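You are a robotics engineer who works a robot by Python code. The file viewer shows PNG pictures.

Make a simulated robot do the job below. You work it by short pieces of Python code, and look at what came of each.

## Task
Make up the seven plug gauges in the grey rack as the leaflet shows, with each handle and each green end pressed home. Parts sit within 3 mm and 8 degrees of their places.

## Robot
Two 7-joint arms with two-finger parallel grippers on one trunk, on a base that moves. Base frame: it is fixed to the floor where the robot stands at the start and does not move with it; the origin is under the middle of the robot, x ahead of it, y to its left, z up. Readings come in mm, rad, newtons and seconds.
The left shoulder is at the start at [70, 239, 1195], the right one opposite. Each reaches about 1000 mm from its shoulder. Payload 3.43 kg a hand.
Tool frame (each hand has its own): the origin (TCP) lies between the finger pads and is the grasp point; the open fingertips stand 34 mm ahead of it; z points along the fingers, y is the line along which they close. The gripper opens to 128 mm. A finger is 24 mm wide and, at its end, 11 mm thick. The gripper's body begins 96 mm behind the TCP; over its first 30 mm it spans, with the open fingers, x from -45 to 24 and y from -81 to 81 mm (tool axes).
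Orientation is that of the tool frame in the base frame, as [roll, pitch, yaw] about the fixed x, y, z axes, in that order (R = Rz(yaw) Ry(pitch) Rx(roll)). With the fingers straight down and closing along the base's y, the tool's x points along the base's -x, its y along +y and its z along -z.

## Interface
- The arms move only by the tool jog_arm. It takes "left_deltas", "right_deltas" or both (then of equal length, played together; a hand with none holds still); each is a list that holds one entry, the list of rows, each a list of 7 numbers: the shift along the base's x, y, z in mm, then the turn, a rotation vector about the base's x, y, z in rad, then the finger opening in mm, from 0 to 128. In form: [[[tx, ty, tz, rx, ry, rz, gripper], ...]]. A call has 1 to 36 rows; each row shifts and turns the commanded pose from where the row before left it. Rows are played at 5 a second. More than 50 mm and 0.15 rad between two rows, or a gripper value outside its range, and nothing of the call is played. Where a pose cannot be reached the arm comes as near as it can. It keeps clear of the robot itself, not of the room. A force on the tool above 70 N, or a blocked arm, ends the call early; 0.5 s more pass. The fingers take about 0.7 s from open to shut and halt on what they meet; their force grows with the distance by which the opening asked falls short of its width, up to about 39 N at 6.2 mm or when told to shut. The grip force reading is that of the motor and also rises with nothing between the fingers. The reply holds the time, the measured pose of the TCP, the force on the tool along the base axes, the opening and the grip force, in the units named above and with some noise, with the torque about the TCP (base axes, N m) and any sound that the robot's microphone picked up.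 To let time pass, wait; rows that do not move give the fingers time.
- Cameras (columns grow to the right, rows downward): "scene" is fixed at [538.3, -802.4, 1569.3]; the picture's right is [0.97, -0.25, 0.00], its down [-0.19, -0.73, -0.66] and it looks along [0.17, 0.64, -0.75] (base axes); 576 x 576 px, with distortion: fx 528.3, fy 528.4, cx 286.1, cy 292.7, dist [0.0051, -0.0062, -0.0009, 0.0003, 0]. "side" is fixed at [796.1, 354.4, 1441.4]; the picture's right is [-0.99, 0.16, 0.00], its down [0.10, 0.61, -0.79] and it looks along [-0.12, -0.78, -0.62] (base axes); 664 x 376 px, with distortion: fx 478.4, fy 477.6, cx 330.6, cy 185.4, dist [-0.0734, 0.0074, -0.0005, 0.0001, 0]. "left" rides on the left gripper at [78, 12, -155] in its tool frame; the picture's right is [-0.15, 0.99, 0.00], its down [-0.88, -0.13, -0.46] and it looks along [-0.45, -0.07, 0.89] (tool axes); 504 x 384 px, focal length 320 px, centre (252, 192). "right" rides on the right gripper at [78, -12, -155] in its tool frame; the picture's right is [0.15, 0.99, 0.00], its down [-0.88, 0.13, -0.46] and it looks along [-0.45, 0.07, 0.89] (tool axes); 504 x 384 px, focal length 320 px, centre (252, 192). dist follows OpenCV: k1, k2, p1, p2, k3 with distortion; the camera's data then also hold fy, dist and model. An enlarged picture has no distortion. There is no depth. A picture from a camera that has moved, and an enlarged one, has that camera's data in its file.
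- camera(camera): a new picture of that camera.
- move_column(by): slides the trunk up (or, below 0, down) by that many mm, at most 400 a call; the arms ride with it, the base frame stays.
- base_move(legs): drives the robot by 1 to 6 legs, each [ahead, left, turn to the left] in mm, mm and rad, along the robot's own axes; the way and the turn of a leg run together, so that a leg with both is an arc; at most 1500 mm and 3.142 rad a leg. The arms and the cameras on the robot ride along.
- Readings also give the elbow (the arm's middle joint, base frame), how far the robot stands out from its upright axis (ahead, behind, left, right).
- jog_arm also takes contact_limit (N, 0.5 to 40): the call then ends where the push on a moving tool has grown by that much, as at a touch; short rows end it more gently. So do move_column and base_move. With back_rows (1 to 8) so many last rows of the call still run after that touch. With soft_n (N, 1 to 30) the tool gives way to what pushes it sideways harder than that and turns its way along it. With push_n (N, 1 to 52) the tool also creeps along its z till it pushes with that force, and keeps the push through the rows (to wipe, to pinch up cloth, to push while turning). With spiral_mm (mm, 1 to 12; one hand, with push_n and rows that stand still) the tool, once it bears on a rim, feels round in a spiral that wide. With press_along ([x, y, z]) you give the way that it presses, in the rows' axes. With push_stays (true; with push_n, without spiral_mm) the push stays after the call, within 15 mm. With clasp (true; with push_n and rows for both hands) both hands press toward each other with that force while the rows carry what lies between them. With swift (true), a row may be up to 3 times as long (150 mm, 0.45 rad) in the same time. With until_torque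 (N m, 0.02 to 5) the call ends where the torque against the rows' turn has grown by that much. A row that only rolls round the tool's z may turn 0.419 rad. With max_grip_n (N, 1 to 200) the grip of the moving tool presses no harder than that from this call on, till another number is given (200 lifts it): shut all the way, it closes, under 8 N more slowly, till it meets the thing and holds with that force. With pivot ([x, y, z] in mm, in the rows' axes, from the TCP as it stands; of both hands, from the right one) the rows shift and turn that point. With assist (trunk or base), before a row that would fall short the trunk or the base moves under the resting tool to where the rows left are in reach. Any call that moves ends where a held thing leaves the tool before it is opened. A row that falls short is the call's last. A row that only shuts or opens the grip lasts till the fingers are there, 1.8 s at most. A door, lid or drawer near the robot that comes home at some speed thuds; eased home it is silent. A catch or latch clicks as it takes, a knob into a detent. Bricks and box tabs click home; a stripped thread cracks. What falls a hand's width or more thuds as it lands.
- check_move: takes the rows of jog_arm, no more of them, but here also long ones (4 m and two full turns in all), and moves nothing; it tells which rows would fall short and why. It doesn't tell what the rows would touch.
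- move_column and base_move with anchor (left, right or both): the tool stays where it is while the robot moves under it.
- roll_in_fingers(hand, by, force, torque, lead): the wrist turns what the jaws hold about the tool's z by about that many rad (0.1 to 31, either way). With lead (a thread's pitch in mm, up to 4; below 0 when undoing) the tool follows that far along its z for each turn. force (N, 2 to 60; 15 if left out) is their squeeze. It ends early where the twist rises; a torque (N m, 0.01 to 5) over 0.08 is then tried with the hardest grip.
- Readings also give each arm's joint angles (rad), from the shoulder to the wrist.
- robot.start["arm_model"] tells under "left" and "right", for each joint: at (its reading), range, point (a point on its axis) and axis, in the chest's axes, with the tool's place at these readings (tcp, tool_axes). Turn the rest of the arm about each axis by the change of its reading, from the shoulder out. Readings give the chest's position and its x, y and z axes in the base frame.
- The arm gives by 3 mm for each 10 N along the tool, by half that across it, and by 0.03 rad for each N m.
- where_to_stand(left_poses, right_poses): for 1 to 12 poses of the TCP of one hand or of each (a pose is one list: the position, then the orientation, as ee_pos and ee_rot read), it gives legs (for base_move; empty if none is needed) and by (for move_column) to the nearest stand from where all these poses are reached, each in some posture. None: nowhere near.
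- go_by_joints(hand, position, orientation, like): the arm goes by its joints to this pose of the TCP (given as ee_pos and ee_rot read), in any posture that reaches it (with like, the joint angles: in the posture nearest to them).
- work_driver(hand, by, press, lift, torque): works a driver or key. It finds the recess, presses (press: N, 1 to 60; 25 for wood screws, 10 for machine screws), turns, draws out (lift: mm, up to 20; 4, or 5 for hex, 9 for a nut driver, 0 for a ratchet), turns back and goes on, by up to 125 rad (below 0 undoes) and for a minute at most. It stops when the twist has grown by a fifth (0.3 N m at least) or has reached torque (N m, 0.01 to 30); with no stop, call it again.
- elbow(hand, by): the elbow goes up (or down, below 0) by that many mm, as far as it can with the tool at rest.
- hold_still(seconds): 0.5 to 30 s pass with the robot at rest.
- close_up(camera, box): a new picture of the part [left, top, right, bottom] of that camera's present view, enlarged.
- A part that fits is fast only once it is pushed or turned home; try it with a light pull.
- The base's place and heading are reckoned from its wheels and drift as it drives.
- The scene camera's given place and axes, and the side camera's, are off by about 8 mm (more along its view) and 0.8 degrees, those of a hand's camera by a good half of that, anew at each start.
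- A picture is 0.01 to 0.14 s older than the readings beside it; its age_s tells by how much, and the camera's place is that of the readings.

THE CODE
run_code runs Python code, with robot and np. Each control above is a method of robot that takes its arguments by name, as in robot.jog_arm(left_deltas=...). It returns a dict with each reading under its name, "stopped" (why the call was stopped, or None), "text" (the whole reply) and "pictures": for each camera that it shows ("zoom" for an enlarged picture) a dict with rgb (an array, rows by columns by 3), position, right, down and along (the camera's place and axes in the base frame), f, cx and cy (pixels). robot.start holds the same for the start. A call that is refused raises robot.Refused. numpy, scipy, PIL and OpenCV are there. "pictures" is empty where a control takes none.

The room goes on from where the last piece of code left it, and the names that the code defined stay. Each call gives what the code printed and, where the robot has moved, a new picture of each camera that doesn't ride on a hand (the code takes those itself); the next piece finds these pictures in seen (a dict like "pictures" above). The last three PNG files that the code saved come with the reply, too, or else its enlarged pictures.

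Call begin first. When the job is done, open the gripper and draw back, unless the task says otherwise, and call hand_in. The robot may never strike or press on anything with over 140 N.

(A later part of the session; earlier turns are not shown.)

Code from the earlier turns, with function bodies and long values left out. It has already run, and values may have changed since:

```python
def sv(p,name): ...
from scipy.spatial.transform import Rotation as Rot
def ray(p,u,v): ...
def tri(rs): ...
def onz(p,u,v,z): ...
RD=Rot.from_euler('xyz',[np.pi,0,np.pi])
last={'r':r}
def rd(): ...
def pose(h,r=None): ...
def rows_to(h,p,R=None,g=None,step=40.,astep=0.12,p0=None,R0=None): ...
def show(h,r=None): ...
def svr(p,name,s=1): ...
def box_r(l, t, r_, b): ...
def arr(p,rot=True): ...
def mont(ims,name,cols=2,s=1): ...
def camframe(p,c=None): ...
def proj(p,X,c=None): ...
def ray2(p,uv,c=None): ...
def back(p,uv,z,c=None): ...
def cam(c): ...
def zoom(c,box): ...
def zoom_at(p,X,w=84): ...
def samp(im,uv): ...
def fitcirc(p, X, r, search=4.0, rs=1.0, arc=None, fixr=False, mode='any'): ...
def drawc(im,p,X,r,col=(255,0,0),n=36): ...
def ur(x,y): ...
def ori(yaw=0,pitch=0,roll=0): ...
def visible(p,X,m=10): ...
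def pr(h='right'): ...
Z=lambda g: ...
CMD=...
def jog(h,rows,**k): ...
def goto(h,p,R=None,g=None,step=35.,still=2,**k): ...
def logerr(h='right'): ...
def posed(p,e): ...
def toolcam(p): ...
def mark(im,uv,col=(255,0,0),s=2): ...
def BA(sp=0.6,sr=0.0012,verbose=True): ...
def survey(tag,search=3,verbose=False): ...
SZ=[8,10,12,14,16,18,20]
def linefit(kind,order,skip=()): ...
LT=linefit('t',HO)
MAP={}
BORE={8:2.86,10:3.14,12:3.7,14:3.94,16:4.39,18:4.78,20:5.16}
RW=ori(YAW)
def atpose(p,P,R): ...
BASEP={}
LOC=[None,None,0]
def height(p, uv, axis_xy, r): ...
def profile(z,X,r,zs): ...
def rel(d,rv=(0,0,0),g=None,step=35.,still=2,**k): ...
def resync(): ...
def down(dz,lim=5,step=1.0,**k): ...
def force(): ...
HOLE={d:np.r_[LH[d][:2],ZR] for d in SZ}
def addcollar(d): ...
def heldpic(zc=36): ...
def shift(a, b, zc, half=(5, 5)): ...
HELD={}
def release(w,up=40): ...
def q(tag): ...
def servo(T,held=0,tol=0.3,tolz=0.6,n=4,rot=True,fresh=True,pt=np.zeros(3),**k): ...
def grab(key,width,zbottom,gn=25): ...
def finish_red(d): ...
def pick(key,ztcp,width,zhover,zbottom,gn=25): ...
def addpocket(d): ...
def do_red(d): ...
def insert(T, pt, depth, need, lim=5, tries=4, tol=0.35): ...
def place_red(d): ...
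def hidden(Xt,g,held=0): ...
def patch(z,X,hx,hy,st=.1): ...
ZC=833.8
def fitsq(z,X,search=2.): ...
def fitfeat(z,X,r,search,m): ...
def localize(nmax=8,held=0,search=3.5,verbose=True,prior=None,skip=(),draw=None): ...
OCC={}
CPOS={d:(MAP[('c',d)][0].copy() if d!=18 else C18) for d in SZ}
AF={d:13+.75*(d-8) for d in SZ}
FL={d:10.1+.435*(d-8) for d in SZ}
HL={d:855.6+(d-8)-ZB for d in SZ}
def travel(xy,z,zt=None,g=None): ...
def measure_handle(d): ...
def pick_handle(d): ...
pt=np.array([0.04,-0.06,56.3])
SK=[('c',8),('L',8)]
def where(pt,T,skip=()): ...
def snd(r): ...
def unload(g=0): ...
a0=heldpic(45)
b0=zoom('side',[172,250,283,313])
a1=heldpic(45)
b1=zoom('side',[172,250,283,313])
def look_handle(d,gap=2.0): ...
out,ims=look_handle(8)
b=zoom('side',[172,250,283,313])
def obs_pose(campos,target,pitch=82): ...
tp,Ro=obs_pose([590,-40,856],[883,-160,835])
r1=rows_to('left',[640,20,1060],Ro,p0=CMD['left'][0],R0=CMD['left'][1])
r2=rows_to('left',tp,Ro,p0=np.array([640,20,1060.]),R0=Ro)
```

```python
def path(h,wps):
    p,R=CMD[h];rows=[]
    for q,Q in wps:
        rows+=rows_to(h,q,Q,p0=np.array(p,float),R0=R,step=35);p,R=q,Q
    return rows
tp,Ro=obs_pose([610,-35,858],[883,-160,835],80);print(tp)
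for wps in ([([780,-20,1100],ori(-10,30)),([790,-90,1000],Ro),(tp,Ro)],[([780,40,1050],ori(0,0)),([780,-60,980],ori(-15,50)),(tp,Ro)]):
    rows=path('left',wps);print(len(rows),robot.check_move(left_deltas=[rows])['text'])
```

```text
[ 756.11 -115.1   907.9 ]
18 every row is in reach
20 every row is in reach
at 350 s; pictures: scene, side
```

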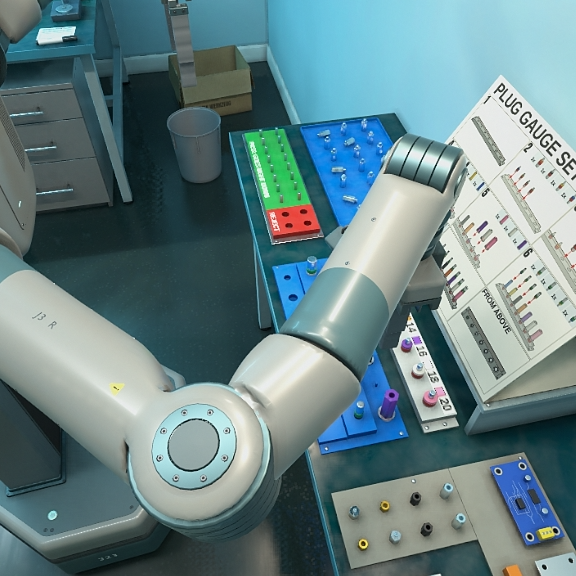

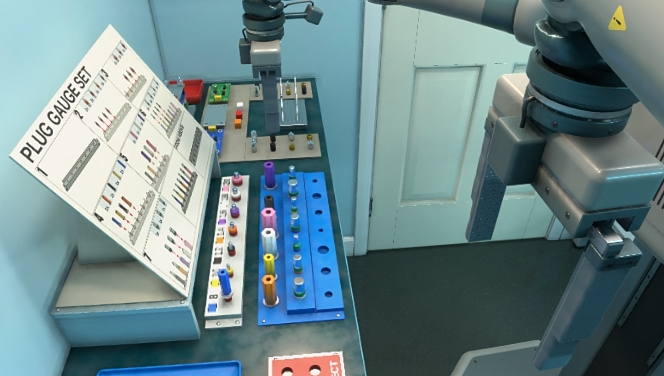

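```python
jog('left',path('left',[([780,-20,1100],ori(-10,30)),([790,-90,1000],Ro)]))
jog('left',rows_to('left',tp,Ro,p0=CMD['left'][0],R0=Ro,step=8)+[Z(128)]*2,contact_limit=6);show('left');print(last['r']['left_elbow'])
p=cam('left');svr(p,'b.png',1.5)
z=zoom_at(p,np.r_[HOLE[8][:2],838]);svr(z,'a.png',2.5)
```

```text
left pos [ 756.7 -116.9  909.8] rot [3.135, 1.392, 2.71] F [-0.7  0.   0.1] M [ 0.    0.   -0.02] open 128.0 gf 0.0
[631.0, 297.3, 1023.9]
at 358 s; pictures: scene, side, b.png, a.png
```

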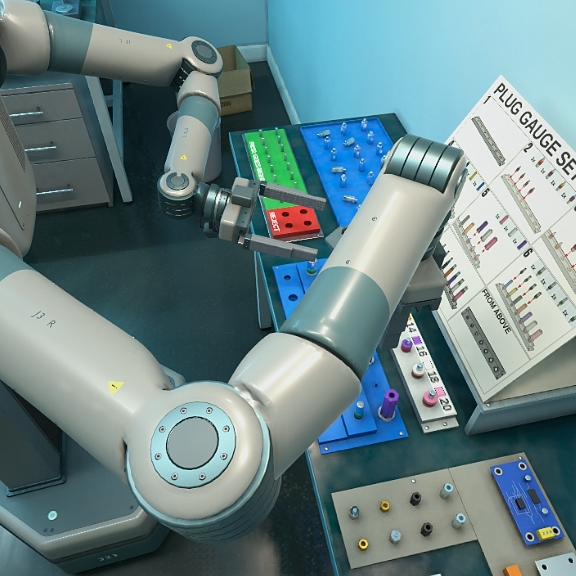

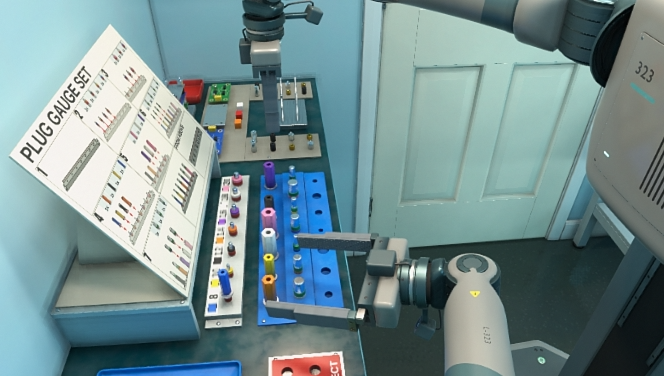

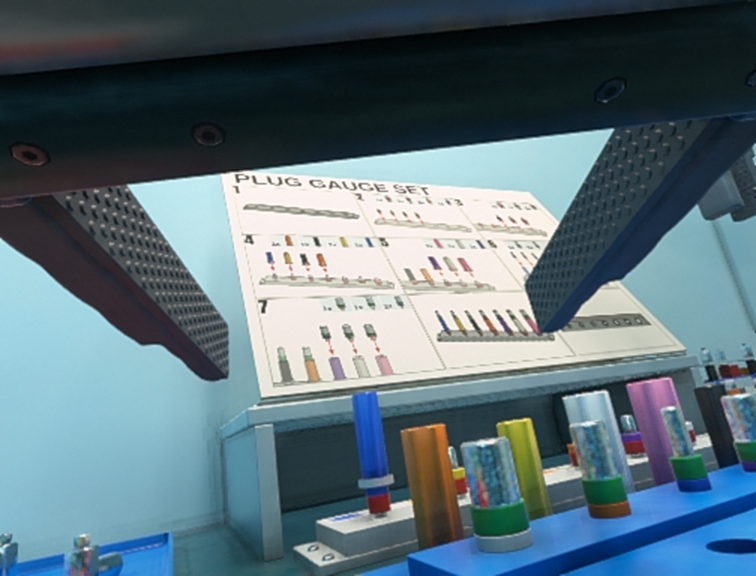

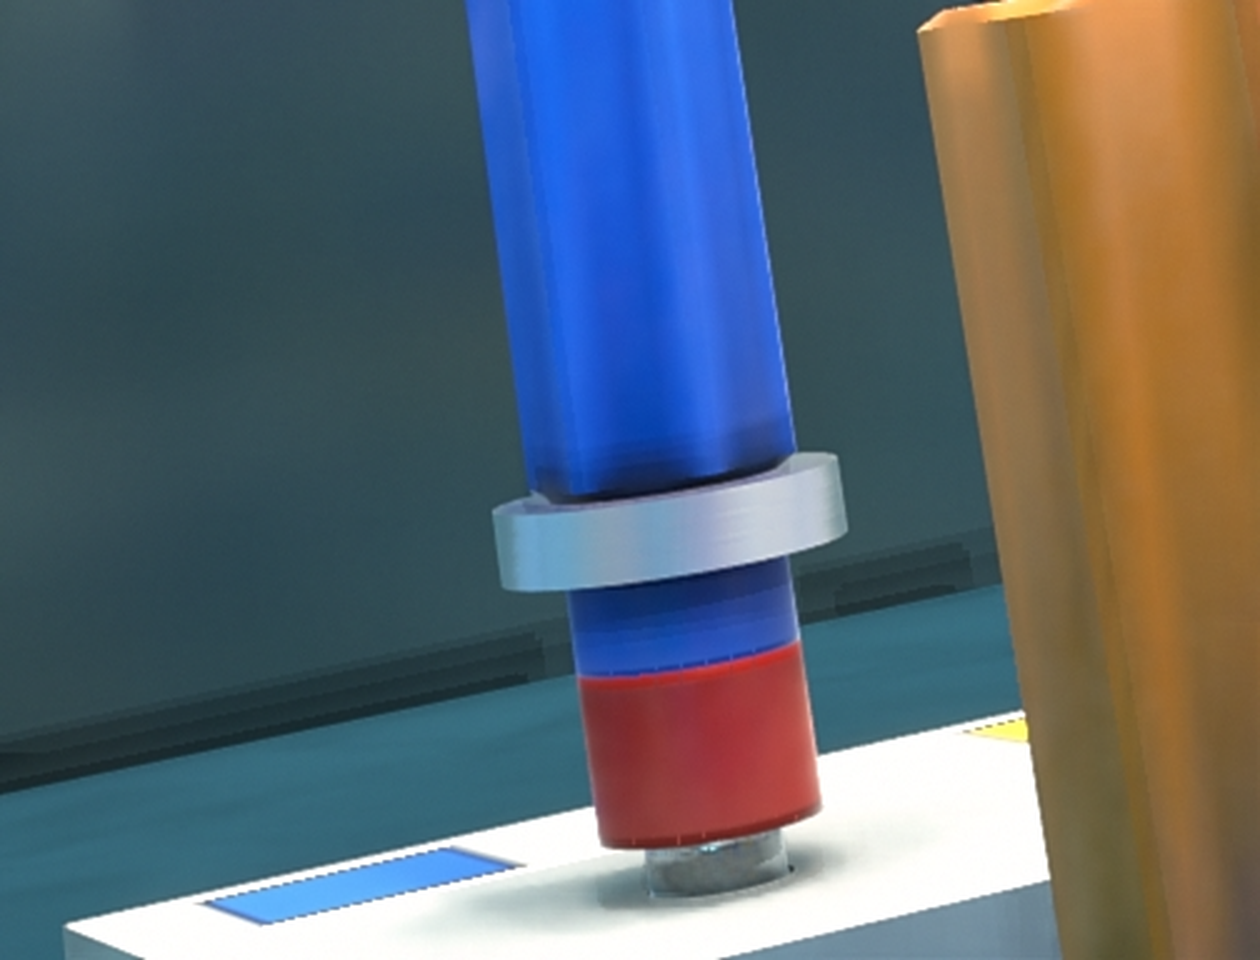

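```python
jog('left',path('left',[([790,-90,1000],Ro),([780,-20,1100],ori(-10,30)),([600,120,1150],RD)]));show('left')
TOPZ={}
def addbore(d,verbose=True):
    P,R,_=LOC;X=np.r_[HOLE[d][:2],ZC+2.1+HL[d]];z=atpose(zoom_at(atpose(BASEP['right'],P,R),X),P,R)
    o=fitcirc(z,X,BORE[d]-.05,search=3,rs=.25,mode='dark');print('bore',d,o[0]-X,np.round(o[1:],2));return o,z
def press(pt,T,skip,F=20,g=0):
    heard=[]
    for i in range(10):
        f=force() if i==0 else f
        if f[2]>F-2:break
        dz=min(4,max(1,(F-f[2])*.35));r=jog('right',[[0,0,-dz/4,0,0,0,g]]*4+[Z(g)]*4);f=np.array(r['right_mean force']);heard+=snd(r)
        if r['stopped']:break
    print('pressed',f,heard,end=' ');e=where(pt,T,skip);return e,heard
def fit_handle(d):
    travel(CPOS[d],847+22+HELD['pt'][2]);SK=[('c',d),('L',d)];localize(held=1,skip=SK)
    o,ims=measure_handle(d)
    pt=HELD['pt'].copy()
    if o[1][3]>.8 and abs(o[1][0][0]-pt[0])<.7: pt[0]=(pt[0]+o[1][0][0])/2
    HELD['pt']=pt;T=np.r_[CPOS[d][:2],846.9-1.5]
    P,R,_=LOC;rv=(RW*R.inv()).as_rotvec();rv=np.where(np.abs(rv)>0.005,rv*.5,0)
    rel(T+[0,0,7.5]-P-(Rot.from_rotvec(rv)*R).apply(pt),rv,step=10)
    for i in range(3):
        assert servo(T+[0,0,4.8],held=1,pt=pt,tol=.45,tolz=1.0,rot=False,n=7,skip=SK)
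        r=down(19,6);heard=snd(r);e=where(pt,CPOS[d],SK)
        if e[2]<8:break
        rel([0,0,2])
    assert e[2]<8
    e,h2=press(pt,CPOS[d],SK);heard+=h2
    print('HEARD',heard)
    return e,heard,ims
def leave_handle(d):
    unload();release(AF[d],up=45);MAP.pop(('c',d),None);OCC[('H',d)]=(np.r_[CPOS[d][:2],ZC+2.5+HL[d]],AF[d]*.6)
    localize();o,z=addbore(d);return z
pick_handle(10)
e,heard,ims=fit_handle(10)
if heard and e[2]<3: ims.append(arr(leave_handle(10)))
mont(ims,'a.png',3)
```

```text
left pos [ 601.5  119.2 1149.3] rot [-3.14, 0.004, 3.138] F [0. 1. 0.] M [-0.05  0.01 -0.02] open 128.0 gf 0.0
loc t18 t14 g14 c10 g8 g18 t20 / 8 P [ 808.05 -208.39  904.79] tilt [ 0.8  2.5 -0.3] offcmd [-1.51 -0.57  2.37] res 1.3
right pos [ 809.4 -205.4  862.5] rot [-3.139, -0.004, 3.083] F [-0.2  0.4 -0.4] M [-0.02 -0.01  0.02] open 26.0 gf 0.1
servo 1 err [ 0.42 -0.04 -0.06] tilt [ 0.3 -0.3 -0.1] nf 5
right pos [ 808.8 -208.1  861.9] rot [-3.139, -0.006, 3.083] F [0.5 0.4 0. ] M [0.02 0.02 0.01] open 14.7 gf 38.5
loc t18 t14 g14 g18 t20 / 7 P [ 810.67 -208.63  863.46] tilt [ 0.4  0.8 -0.3] offcmd [-0.5  -0.51  2.21] res 2.1
in hand [ 0.11  0.77 58.26]
loc L12 c12 t18 t14 L14 c14 L16 c16 / 8 P [ 877.7  -213.22  928.91] tilt [-1.8  2.7 -1.3] offcmd [-1.23 -0.87  2.85] res 1.4
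held top [ 0.13 -0.04  5.86] [3.17 0.01 1.  ] flange [ 0.08  0.03 55.26] [10.97  0.02  1.  ]
servo 3 err [ 0.03  0.12 -0.63] tilt [-1.9  3.8 -1.2] nf 6
STOPPED stopped in row 20 (right hand): the force on the tool changed by as much as was asked; the commanded pose now lies on the row's line, as far along as the tool got
right pos [ 879.6 -212.2  892.2] rot [-3.139, -0.006, 3.083] F [-0.8  0.5  0.1] M [ 0.02 -0.02 -0.01] open 14.7 gf 39.6
['heard: snap']
at [-0.    0.3   1.59] nf 5 tilt [-1.6  4.2 -0.9]
pressed [-2.59 -1.72 19.8 ] [] at [0.12 0.65 1.27] nf 5 tilt [-4.4  5.8 -0.9]
HEARD ['heard: snap']
unloaded [-0.07  0.19  0.27]
loc c12 t14 t18 L14 c14 L16 c16 / 7 P [ 880.09 -212.05  937.9 ] tilt [-1.5  3.6 -1.5] offcmd [0.49 0.15 1.23] res 1.6
bore 10 [-0.02 -0.45  0.  ] [3.16 0.02 0.99]
at 403 s; pictures: scene, side, a.png
```

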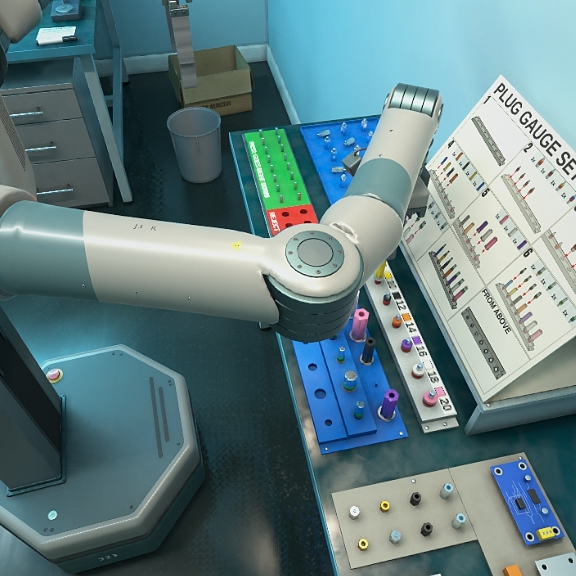

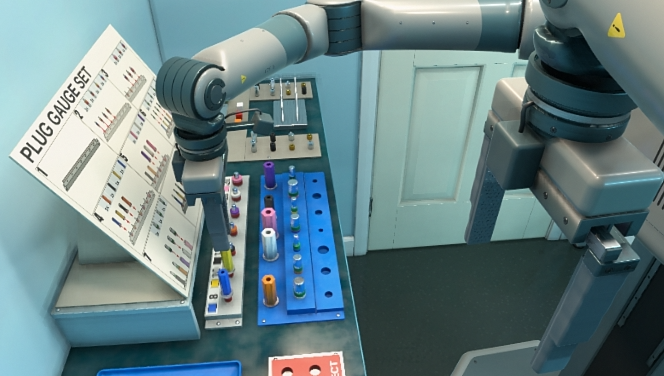

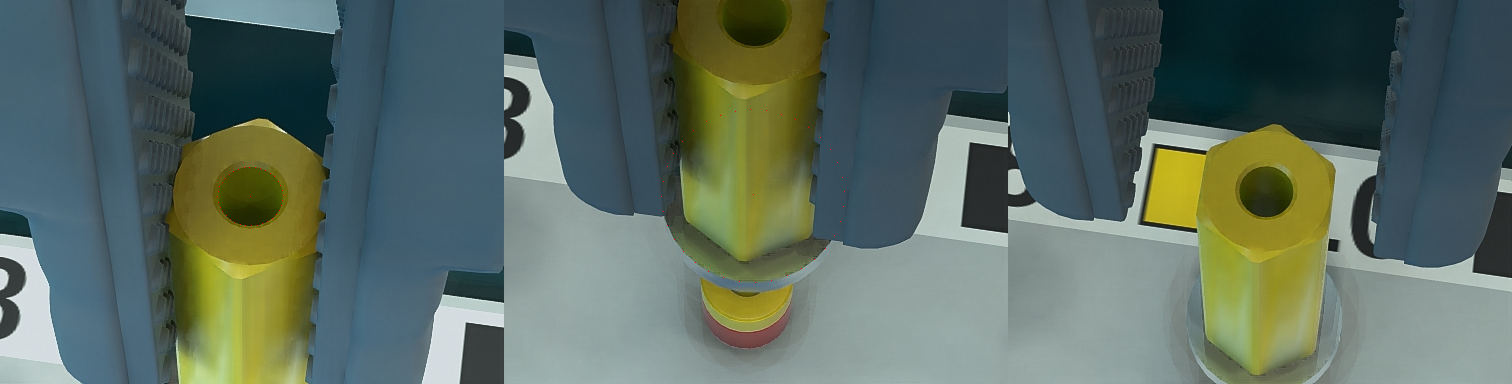

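```python
def do_handle(d,name):
    pick_handle(d)
    e,heard,ims=fit_handle(d)
    ok=bool(heard) and e[2]<3
    if ok: ims.append(arr(leave_handle(d)))
    mont(ims,name,3);assert ok
do_handle(12,'a.png')
do_handle(14,'b.png')
```

```text
loc t20 c16 g16 t16 t18 / 8 P [ 801.01 -364.04  905.52] tilt [-3.3  2.2 -2.1] offcmd [ 1.34 -0.56  1.2 ] res 1.4
right pos [ 798.3 -363.   864.7] rot [-3.139, -0.004, 3.082] F [ 0.2  0.2 -0.6] M [0.03 0.02 0.03] open 27.4 gf 0.1
servo 2 err [-0.12  0.11  0.27] tilt [-4.4  4.3 -2.4] nf 5
right pos [ 799.6 -363.5  863.8] rot [-3.139, -0.004, 3.082] F [-0.4  1.1  0.5] M [-0.06 -0.02  0.01] open 16.0 gf 38.8
loc t20 g16 t18 t16 / 8 P [ 800.54 -363.43  865.72] tilt [-3.5  4.4 -2.1] offcmd [ 0.56 -0.23  1.94] res 1.6
in hand [-0.38  0.18 60.52]
loc L14 c14 t18 t20 L16 c16 t14 L18 / 8 P [ 876.04 -264.24  929.62] tilt [-4.6  1.9 -2.7] offcmd [ 0.94 -0.39  1.29] res 1.8
held top [-0.12 -0.14  6.12] [3.73 0.05 0.74] flange [-0.42  0.06 57.52] [11.84  0.02  1.  ]
servo 2 err [ 0.19 -0.12 -0.39] tilt [-4.2  2.6 -2.5] nf 7
STOPPED stopped in row 20 (right hand): the force on the tool changed by as much as was asked; the commanded pose now lies on the row's line, as far along as the tool got
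right pos [ 874.5 -264.8  894.9] rot [-3.139, -0.006, 3.082] F [-0.5  0.7 -0.1] M [ 0.08 -0.01  0.  ] open 16.0 gf 38.8
['heard: snap']
at [-0.26 -0.19  1.92] nf 6 tilt [-3.   3.  -2.1]
pressed [-2.12 -1.09 18.87] [] at [0.6  0.14 1.73] nf 6 tilt [-5.7  1.9 -3.2]
HEARD ['heard: snap']
unloaded [-0.01  0.08  0.27]
loc c14 t18 t20 L16 c16 t14 L18 / 7 P [ 876.27 -264.65  940.94] tilt [-4.6  4.7 -2.3] offcmd [1.77 0.15 0.88] res 1.9
bore 12 [-0.74 -0.06  0.  ] [3.69 0.06 0.87]
loc t14 g18 t18 L12 g8 c14 / 7 P [ 814.56 -155.88  907.67] tilt [-2.2  5.1 -1.4] offcmd [ 1.73 -0.02  1.23] res 1.9
right pos [ 812.3 -153.8  866.7] rot [-3.136, -0.006, 3.08] F [-0.2  1.  -0.9] M [ 0.    0.01 -0.03] open 29.1 gf 0.1
servo 1 err [ 0.06 -0.39 -0.72] tilt [-1.3  2.8  0.7] nf 2
right pos [ 811.2 -157.3  865.3] rot [-3.136, -0.008, 3.08] F [ 0.7 -0.3  0.5] M [-0.03 -0.01 -0.01] open 17.5 gf 39.1
loc g18 t18 g8 / 4 P [ 813.69 -156.69  866.68] tilt [-1.8  6.3  1.3] offcmd [1.13 0.52 0.74] res 5.0
in hand [-0.47  0.96 61.48]
loc c16 t20 t18 L18 L20 c20 / 6 P [ 873.76 -316.46  929.97] tilt [-2.7  2.3 -2.4] offcmd [ 1.28 -0.18  0.69] res 1.1
held top [ 0.08 -0.08  5.08] [3.97 0.01 0.9 ] flange [-0.23  0.08 58.48] [12.71  0.02  1.  ]
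servo 2 err [-0.27 -0.34 -0.5 ] tilt [-2.4  2.1 -2.5] nf 5
STOPPED stopped in row 20 (right hand): the force on the tool changed by as much as was asked; the commanded pose now lies on the row's line, as far along as the tool got
right pos [ 872.  -316.1  896.5] rot [-3.137, -0.007, 3.082] F [-0.8 -1.2  0.4] M [-0.01  0.03 -0.04] open 17.5 gf 39.7
['heard: snap']
at [ 0.02 -0.05  1.9 ] nf 4 tilt [-3.8  4.3 -2.3]
pressed [-2.25 -0.89 19.65] [] at [-0.    0.06  1.67] nf 5 tilt [-3.9  4.1 -0.8]
HEARD ['heard: snap']
unloaded [0.56 0.31 0.05]
loc c16 t20 t18 L18 L20 c20 / 6 P [ 874.2  -316.43  942.31] tilt [-2.   4.  -2.6] offcmd [ 2.2  -0.33  0.08] res 1.2
bore 14 [ 0.13 -0.56  0.  ] [3.96 0.02 0.92]
at 483 s; pictures: scene, side, a.png, b.png
```

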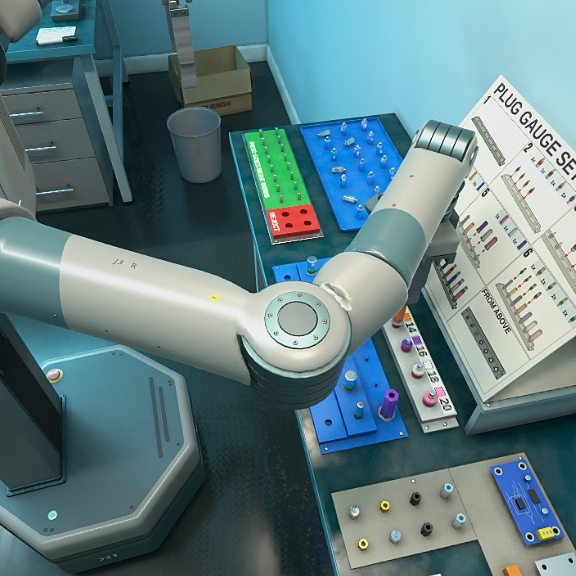

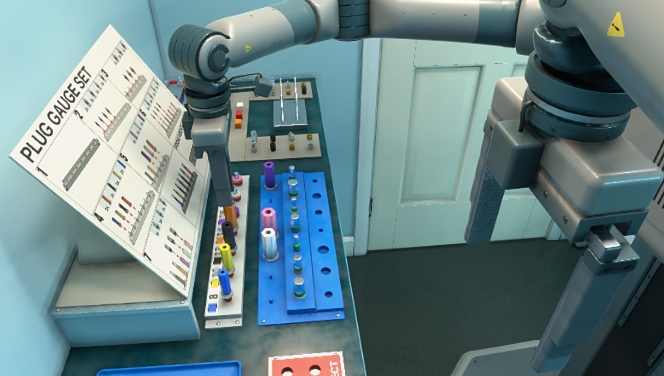

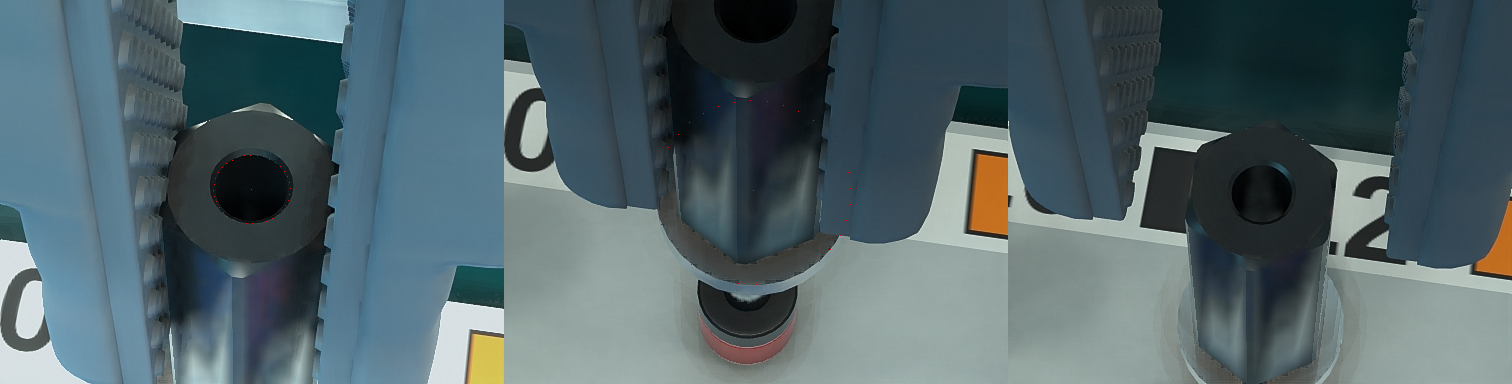

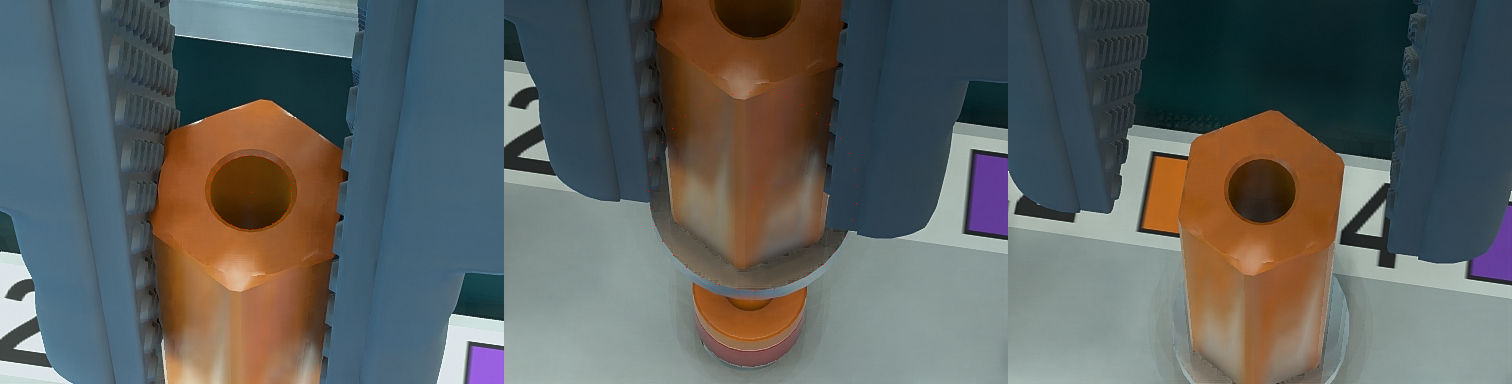

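```python
def survey_bores(ds,views):
    SB={d:[] for d in ds}
    for xy in views:
        travel(xy,985,g=128);P,R=localize(nmax=14,skip=[('b',d) for d in SZ]);p=atpose(BASEP['right'],P,R)
        for d in ds:
            X=np.r_[HOLE[d][:2],ZC+1.7+HL[d]]
            if visible(p,X,10):
                z=atpose(zoom_at(p,X),P,R);o=fitcirc(z,X,BORE[d],search=2.5,rs=.2,mode='dark')
                if o[3]>.6:SB[d].append((ray2(z,proj(z,o[0])),o))
    for d in ds:
        if len(SB[d])>1:
            X,e=tri([s[0] for s in SB[d]]);print(d,'tri',X-np.r_[HOLE[d][:2],ZC+HL[d]],np.round(e,2),end=' ')
        if SB[d]:
            X=np.mean([s[1][0] for s in SB[d]],0);print(d,'flat',[np.round(s[1][0]-HOLE[d],2)[:2].tolist() for s in SB[d]])
            MAP[('b',d)]=[X,np.mean([s[1][1] for s in SB[d]]),'dark']
    return p
p=survey_bores([8,10,12,14],[[850,-180],[850,-235],[845,-290]])
ims=[arr(zoom_at(p,np.r_[LT[d][:2],805])) for d in (10,12)];mont(ims,'a.png')
svr(cam('right'),'b.png',1.5)
```

```text
loc t18 L12 t20 c16 / 4 P [ 851.03 -179.74  984.22] tilt [-2.4  4.8 -3.2] offcmd [2.03 0.26 0.42] res 1.0
loc t18 t20 L14 c16 g18 L18 / 6 P [ 850.83 -235.76  984.43] tilt [-4.   6.3 -3.6] offcmd [ 1.83 -0.76  0.63] res 1.3
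loc t20 t18 c16 L16 g14 t16 L20 g18 c20 / 9 P [ 844.61 -290.28  984.19] tilt [-3.3  6.2 -4. ] offcmd [ 0.61 -0.28  0.39] res 1.1
8 flat [[-0.51, 0.03]]
10 tri [-0.16 -0.5   2.15] [0.01 0.01] 10 flat [[0.03, -0.54], [0.04, -0.45]]
12 tri [-0.36 -0.03  1.05] [0.03 0.03] 12 flat [[-0.66, 0.03], [-0.61, -0.11]]
14 flat [[0.26, -0.52]]
at 490 s; pictures: scene, side, a.png, b.png
```

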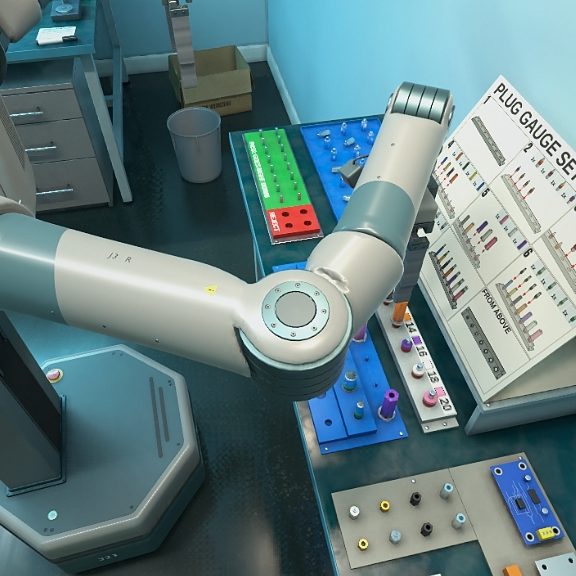

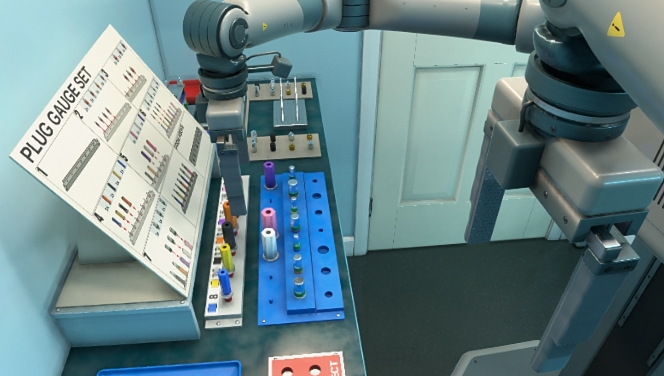

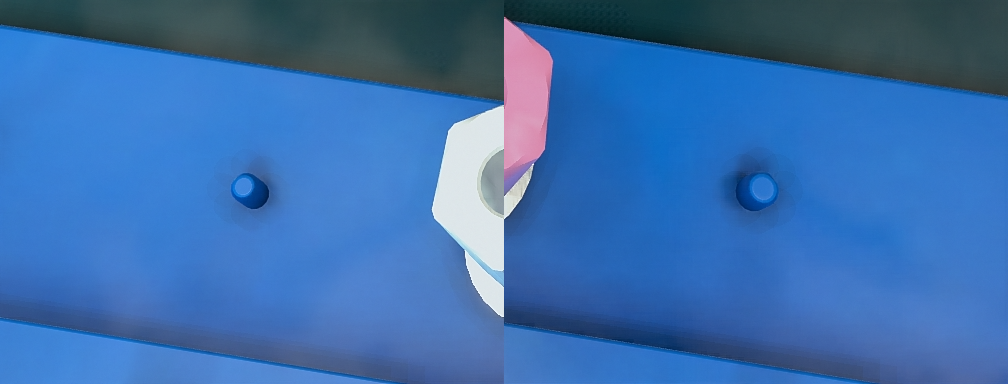

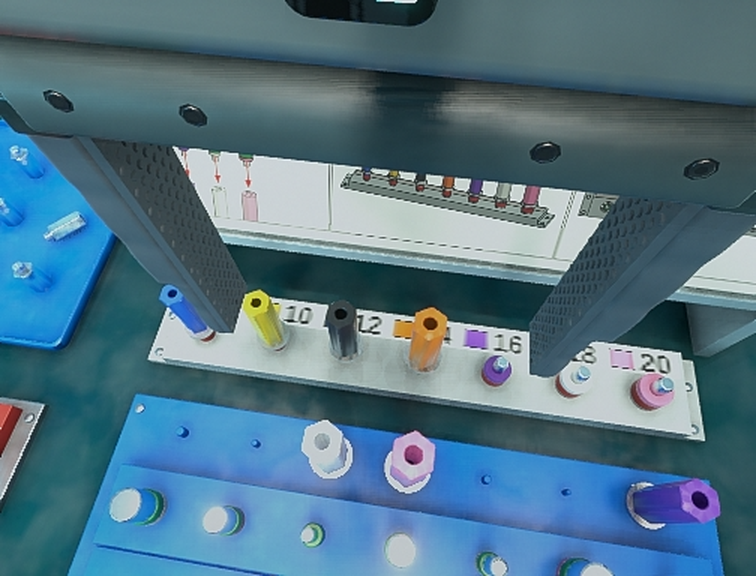

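```python
def addbore(d,verbose=True):
    P,R,_=LOC;X=np.r_[HOLE[d][:2],ZC+1.7+HL[d]];z=atpose(zoom_at(atpose(BASEP['right'],P,R),X),P,R)
    o=fitcirc(z,X,BORE[d],search=3,rs=.25,mode='dark');print('bore',d,o[0]-X,np.round(o[1:],2))
    if o[3]>.7 and LOC[2]>=3: MAP[('b',d)]=[o[0],o[1],'dark']
    return o,z
do_handle(16,'a.png')
```

```text
loc g12 c20 g20 L20 c16 p14 / 8 P [ 793.59 -464.89  908.41] tilt [-7.3  2.6 -3.9] offcmd [ 0.38  2.35 -0.01] res 1.1
right pos [ 793.1 -469.5  867.6] rot [-3.136, -0.004, 3.08] F [ 0.3  0.3 -0.4] M [-0.01  0.01  0.02] open 31.2 gf 0.0
servo 1 err [ 0.4   0.25 -0.04] tilt [-1.3  1.1  3.6] nf 2
right pos [ 792.9 -466.9  868.5] rot [3.137, -0.005, 3.081] F [-0.5  0.5  1.5] M [ 0.01 -0.03  0.02] open 19.1 gf 39.0
loc g20 p14 / 4 P [ 794.62 -467.4   869.7 ] tilt [5.6 1.3 3.4] offcmd [ 1.62  0.93 -1.36] res 0.1
in hand [ 0.31 -0.22 64.5 ]
loc L18 b14 t20 L20 b12 c20 t18 b10 / 8 P [ 870.71 -366.86  931.41] tilt [ 1.5  1.5 -3.1] offcmd [ 2.31  0.64 -0.89] res 1.0
held top [ 0.38 -0.15  6.1 ] [4.33 0.02 0.79] flange [ 1.17 -0.21 61.5 ] [13.58  0.04  1.  ]
servo 1 err [-0.17 -0.01 -0.01] tilt [ 2.3  1.4 -3.4] nf 6
STOPPED stopped in row 19 (right hand): the force on the tool changed by as much as was asked; the commanded pose now lies on the row's line, as far along as the tool got
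right pos [ 868.5 -367.3  900.1] rot [3.139, -0.006, 3.081] F [-1.  -0.1  1.4] M [-0.02  0.08 -0.01] open 19.1 gf 38.7
['heard: snap']
at [-0.46 -0.2   3.  ] nf 6 tilt [ 1.4  2.8 -3.7]
pressed [-2.55 -1.42 19.61] [] at [ 0.09 -0.07  2.81] nf 6 tilt [-1.3  2.8 -4.3]
HEARD ['heard: snap']
unloaded [ 0.34 -0.72  0.72]
loc b14 t20 L20 c20 b12 t18 b10 / 7 P [ 868.53 -367.3   945.64] tilt [ 0.8  2.4 -3.2] offcmd [0.03 0.   0.69] res 0.9
bore 16 [-0.64  0.16  0.  ] [4.38 0.02 0.79]
at 528 s; pictures: scene, side, a.png
```

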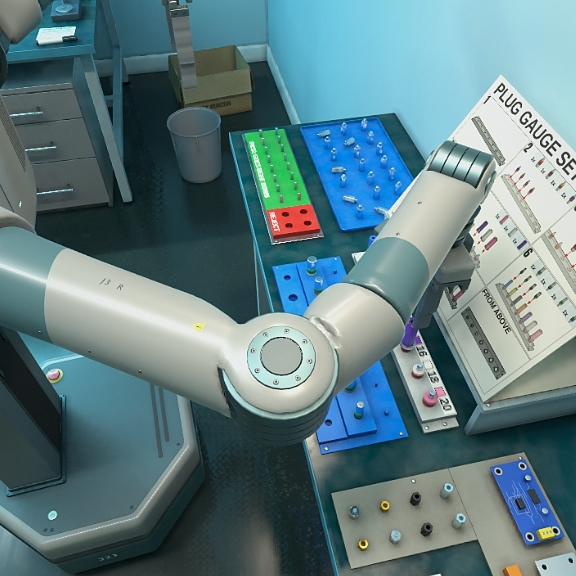

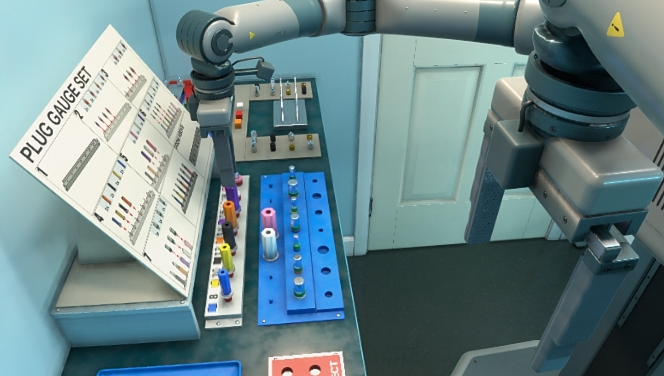

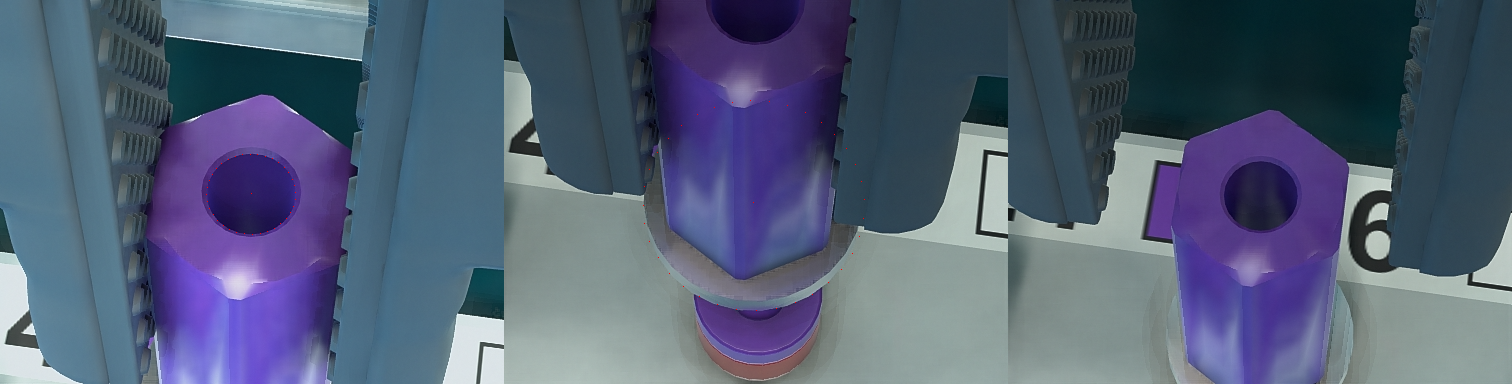

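```python
def do_handle(d,name):
    pick_handle(d)
    e,heard,ims=fit_handle(d)
    ok=bool(heard) and e[2]<3.6
    if ok: ims.append(arr(leave_handle(d)))
    mont(ims,name,3);assert ok
do_handle(18,'a.png')
do_handle(20,'b.png')
```

```text
loc t20 g8 g14 L16 / 8 P [ 807.99 -259.94  911.66] tilt [ 0.9  3.5 -4.8] offcmd [ 1.68 -0.2   1.32] res 0.6
right pos [ 804.4 -259.7  869.8] rot [3.139, -0.006, 3.08] F [ 0.2 -0.1  0.4] M [0.01 0.02 0.02] open 32.1 gf 0.0
servo 2 err [-0.41 -0.17  0.94] tilt [-0.1  3.3 -5.3] nf 5
right pos [ 805.7 -260.7  870.8] rot [3.141, -0.006, 3.081] F [ 0.  -0.1  0.5] M [ 0.   -0.03  0.  ] open 20.8 gf 38.8
loc t20 g8 g14 g10 g18 p12 / 7 P [ 806.93 -260.13  872.37] tilt [-0.3  4.7 -5.3] offcmd [0.16 0.2  2.02] res 2.8
in hand [-0.66  0.45 67.17]
loc c20 b16 b14 t20 b12 / 5 P [ 865.36 -420.36  935.65] tilt [ 2.8  4.8 -4. ] offcmd [-0.63 -0.53  0.68] res 0.9
held top [-0.34 -0.03  6.77] [4.77 0.02 0.98] flange [-0.58 -0.02 64.17] [14.45  0.03  0.94]
servo 6 err [ 0.51 -0.07 -0.45] tilt [ 3.1  4.5 -4.4] nf 4
STOPPED stopped in row 20 (right hand): the force on the tool changed by as much as was asked; the commanded pose now lies on the row's line, as far along as the tool got
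right pos [ 866.9 -419.3  900.9] rot [-3.141, -0.008, 3.081] F [0.  0.4 0.8] M [-0.02  0.    0.04] open 20.8 gf 39.3
['heard: snap']
at [0.09 0.08 1.36] nf 4 tilt [ 2.3  5.2 -4.5]
pressed [-2.8  -1.69 19.93] [] at [0.11 0.41 1.19] nf 4 tilt [-1.7  7.7 -5.6]
HEARD ['heard: snap']
unloaded [-0.33  0.27  0.39]
loc b16 c20 b14 t20 b12 / 5 P [ 866.64 -420.82  946.03] tilt [ 3.8  6.  -4.2] offcmd [-0.26 -1.52  0.38] res 0.9
bore 18 [0.33 0.15 0.  ] [4.76 0.02 1.  ]
loc t20 g16 g8 L18 g14 p16 / 8 P [ 802.55 -313.14  915.24] tilt [ 1.   5.1 -4.9] offcmd [-0.5  -1.47  2.91] res 1.3
right pos [ 804.9 -309.6  871.8] rot [3.141, -0.006, 3.08] F [-0.6 -0.4 -0.1] M [ 0.   -0.05  0.  ] open 33.9 gf 0.0
servo 1 err [-0.02 -0.23  0.39] tilt [ 1.2  2.2 -4.9] nf 5
right pos [ 802.5 -311.8  873.1] rot [3.141, -0.006, 3.08] F [-0.5 -0.4 -0.1] M [ 0.   -0.02 -0.01] open 22.3 gf 39.4
loc g16 g8 g14 p16 / 6 P [ 804.27 -311.73  873.78] tilt [ 2.2  2.1 -3. ] offcmd [0.28 0.08 1.74] res 1.4
in hand [ 0.07 -0.1  68.58]
loc b18 b16 b14 / 3 P [ 861.35 -472.51  935.67] tilt [ 2.1  0.4 -2.8] offcmd [-1.28 -0.95 -0.71] res 0.8
held top [ 0.1  -0.05  6.18] [5.16 0.02 0.99] flange [-0.22  0.   65.58] [15.32  0.02  0.97]
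servo 1 err [0.14 0.31 0.69] tilt [2.2 0.4 0.2] nf 2
right pos [ 861.4 -473.   901.8] rot [-3.141, -0.004, 3.08] F [ 0.3 -0.4  4. ] M [ 0.07  0.02 -0.03] open 22.3 gf 39.4
['heard: snap']
at [ 0.41 -0.08  0.76] nf 2 tilt [4.  0.3 0.3]
pressed [-2.53 -1.49 19.67] [] at [0.09 0.09 1.06] nf 2 tilt [-0.8  5.  -2.4]
HEARD ['heard: snap']
unloaded [-0.33  0.72  0.6 ]
loc b18 b16 b14 / 3 P [ 864.35 -472.07  947.05] tilt [ 6.1  1.3 -2.8] offcmd [ 0.61 -0.98  0.5 ] res 0.7
bore 20 [ 0.52 -0.05  0.  ] [5.14 0.02 0.99]
at 608 s; pictures: scene, side, a.png, b.png
```

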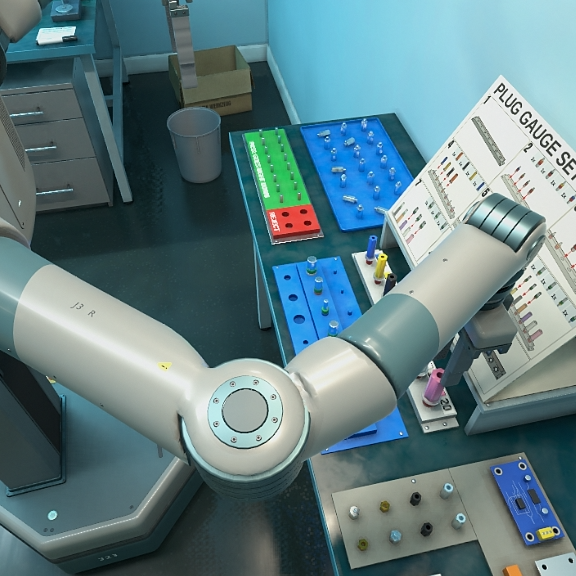

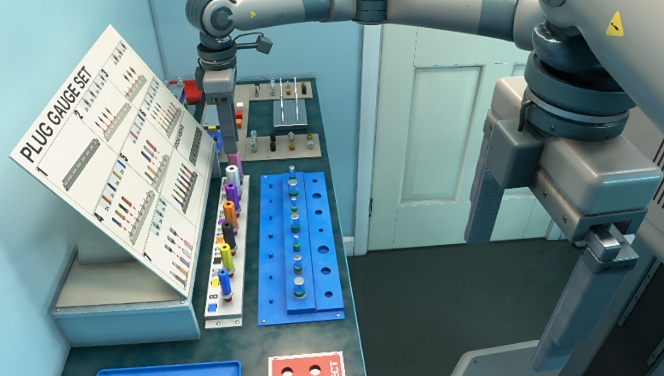

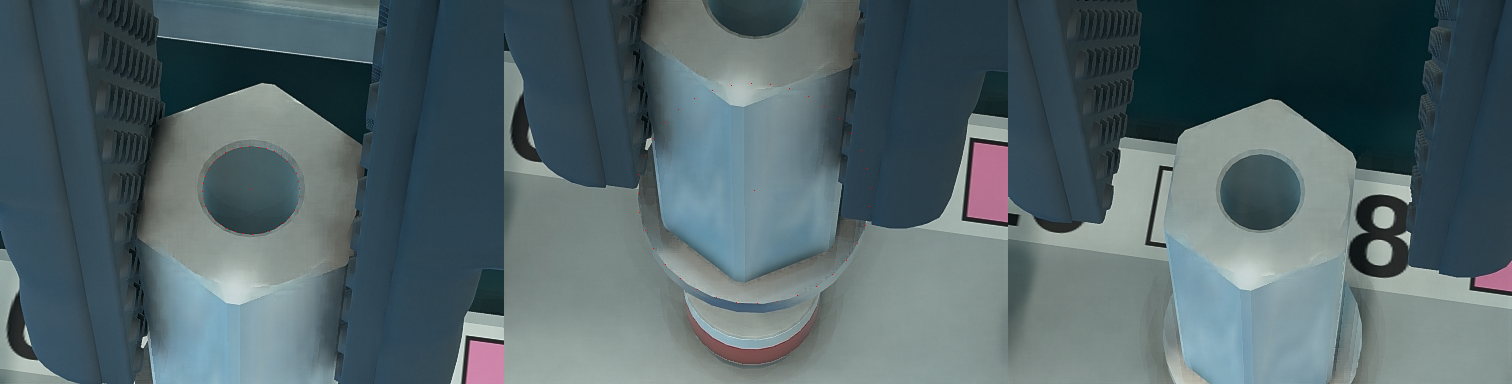

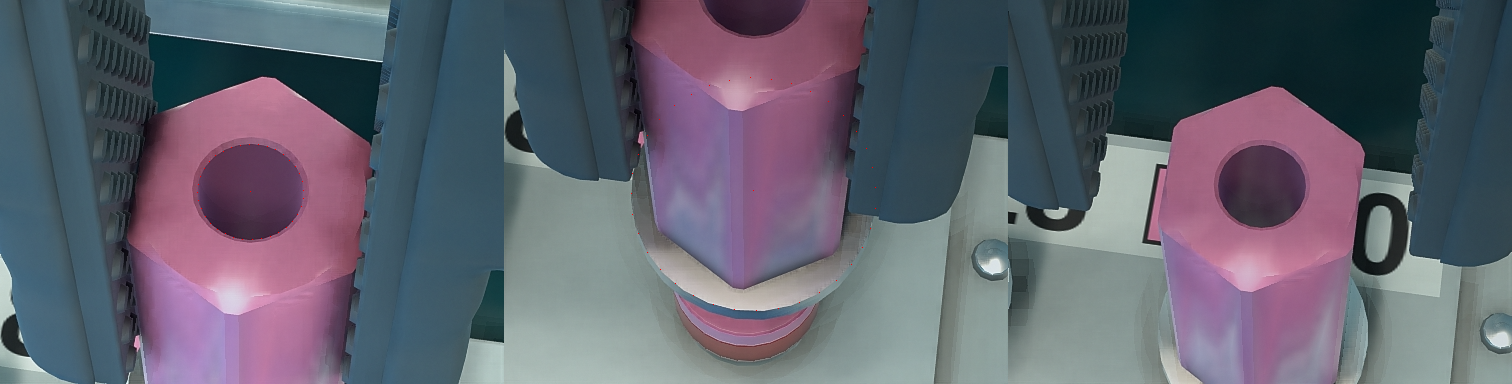

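```python
travel([760,-540],1040,zt=1040)
tp,Ro=obs_pose([590,-190,856],[873,-300,835],80);print(tp)
w1=[([780,-20,1100],ori(-10,30)),([770,-220,1000],Ro)]
rows=path('left',w1+[(tp,Ro)]);t=robot.check_move(left_deltas=[rows])['text'];print(t)
assert 'every row' in t
jog('left',path('left',w1))
jog('left',rows_to('left',tp,Ro,p0=CMD['left'][0],R0=Ro,step=8)+[Z(128)]*2,contact_limit=6);show('left');print(last['r']['left_elbow'])
p=cam('left');svr(p,'b.png',2)
mont([arr(zoom_at(p,np.r_[HOLE[d][:2],840])) for d in SZ],'a.png',4)
```

```text
[ 740.55 -261.39  905.9 ]
every row is in reach
left pos [ 742.4 -262.3  906.3] rot [3.122, 1.401, 2.749] F [-0.1 -0.5 -0.3] M [0.01 0.02 0.03] open 128.0 gf 0.0
[658.0, 116.1, 1063.3]
at 621 s; pictures: scene, side, b.png
```

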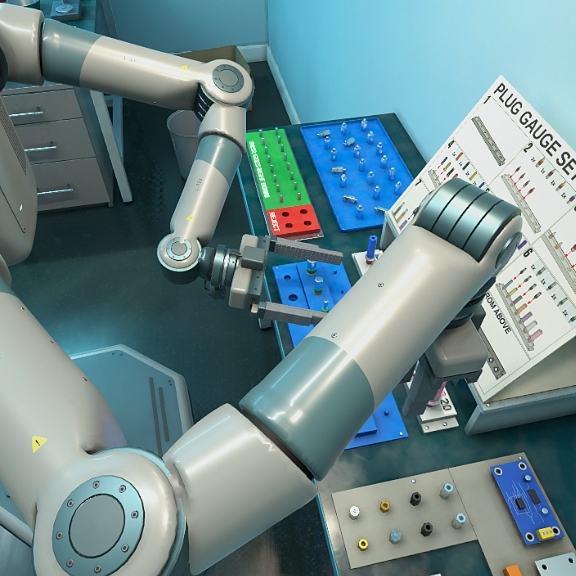

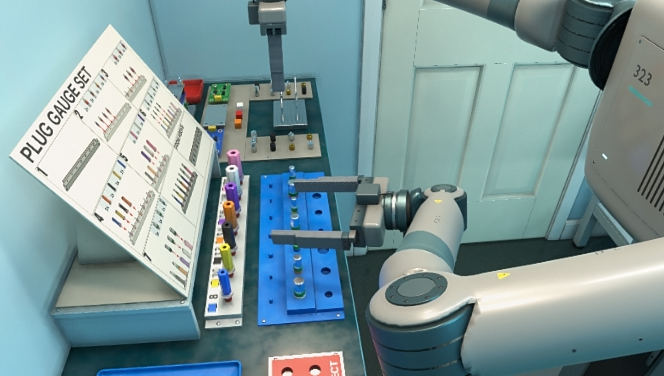

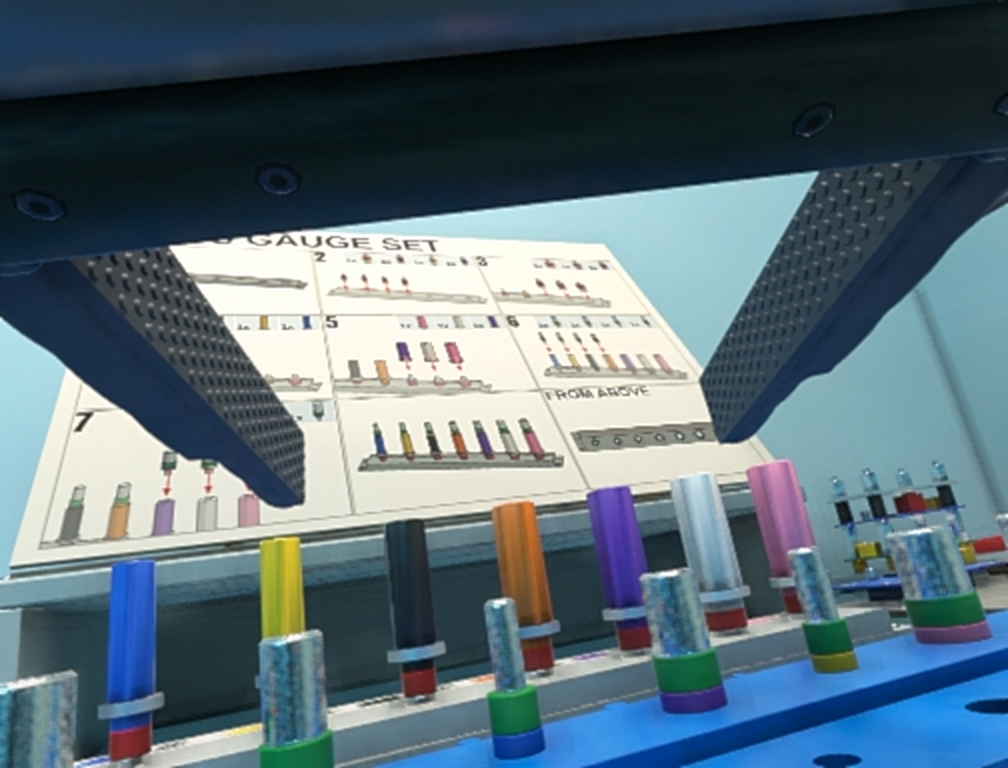

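```python
p=cam('left')
def crop(z,X,w=250,h=300):
    u,v=proj(z,X);im=arr(z,0);l=int(np.clip(u-w/2,0,im.shape[1]-w));t=int(np.clip(v-h/2,0,im.shape[0]-h));return im[t:t+h,l:l+w][::-1,::-1]
ims=[]
for d in SZ:
    X=np.r_[HOLE[d][:2],836];ims.append(crop(zoom_at(p,X),X))
mont(ims,'a.png',4,1.5)
z=zoom('left',box_r(440,540,780,780));svr(z,'b.png',2)
```

```text
Traceback (most recent call last):
  File "code54", line 9, in <module>
    z=zoom('left',box_r(440,540,780,780));svr(z,'b.png',2)
  File "code11", line 21, in zoom
    p=robot.close_up(camera=c,box=[int(round(x)) for x in box])['pictures']['zoom'];p['name']=c;return p
      ~~~~~~~~~~~~~~^^^^^^^^^^^^^^^^^^^^^^^^^^^^^^^^^^^^^^^^^^^
Refused: -6 is not a number from 0 to 384
at 621 s; pictures: a.png
```

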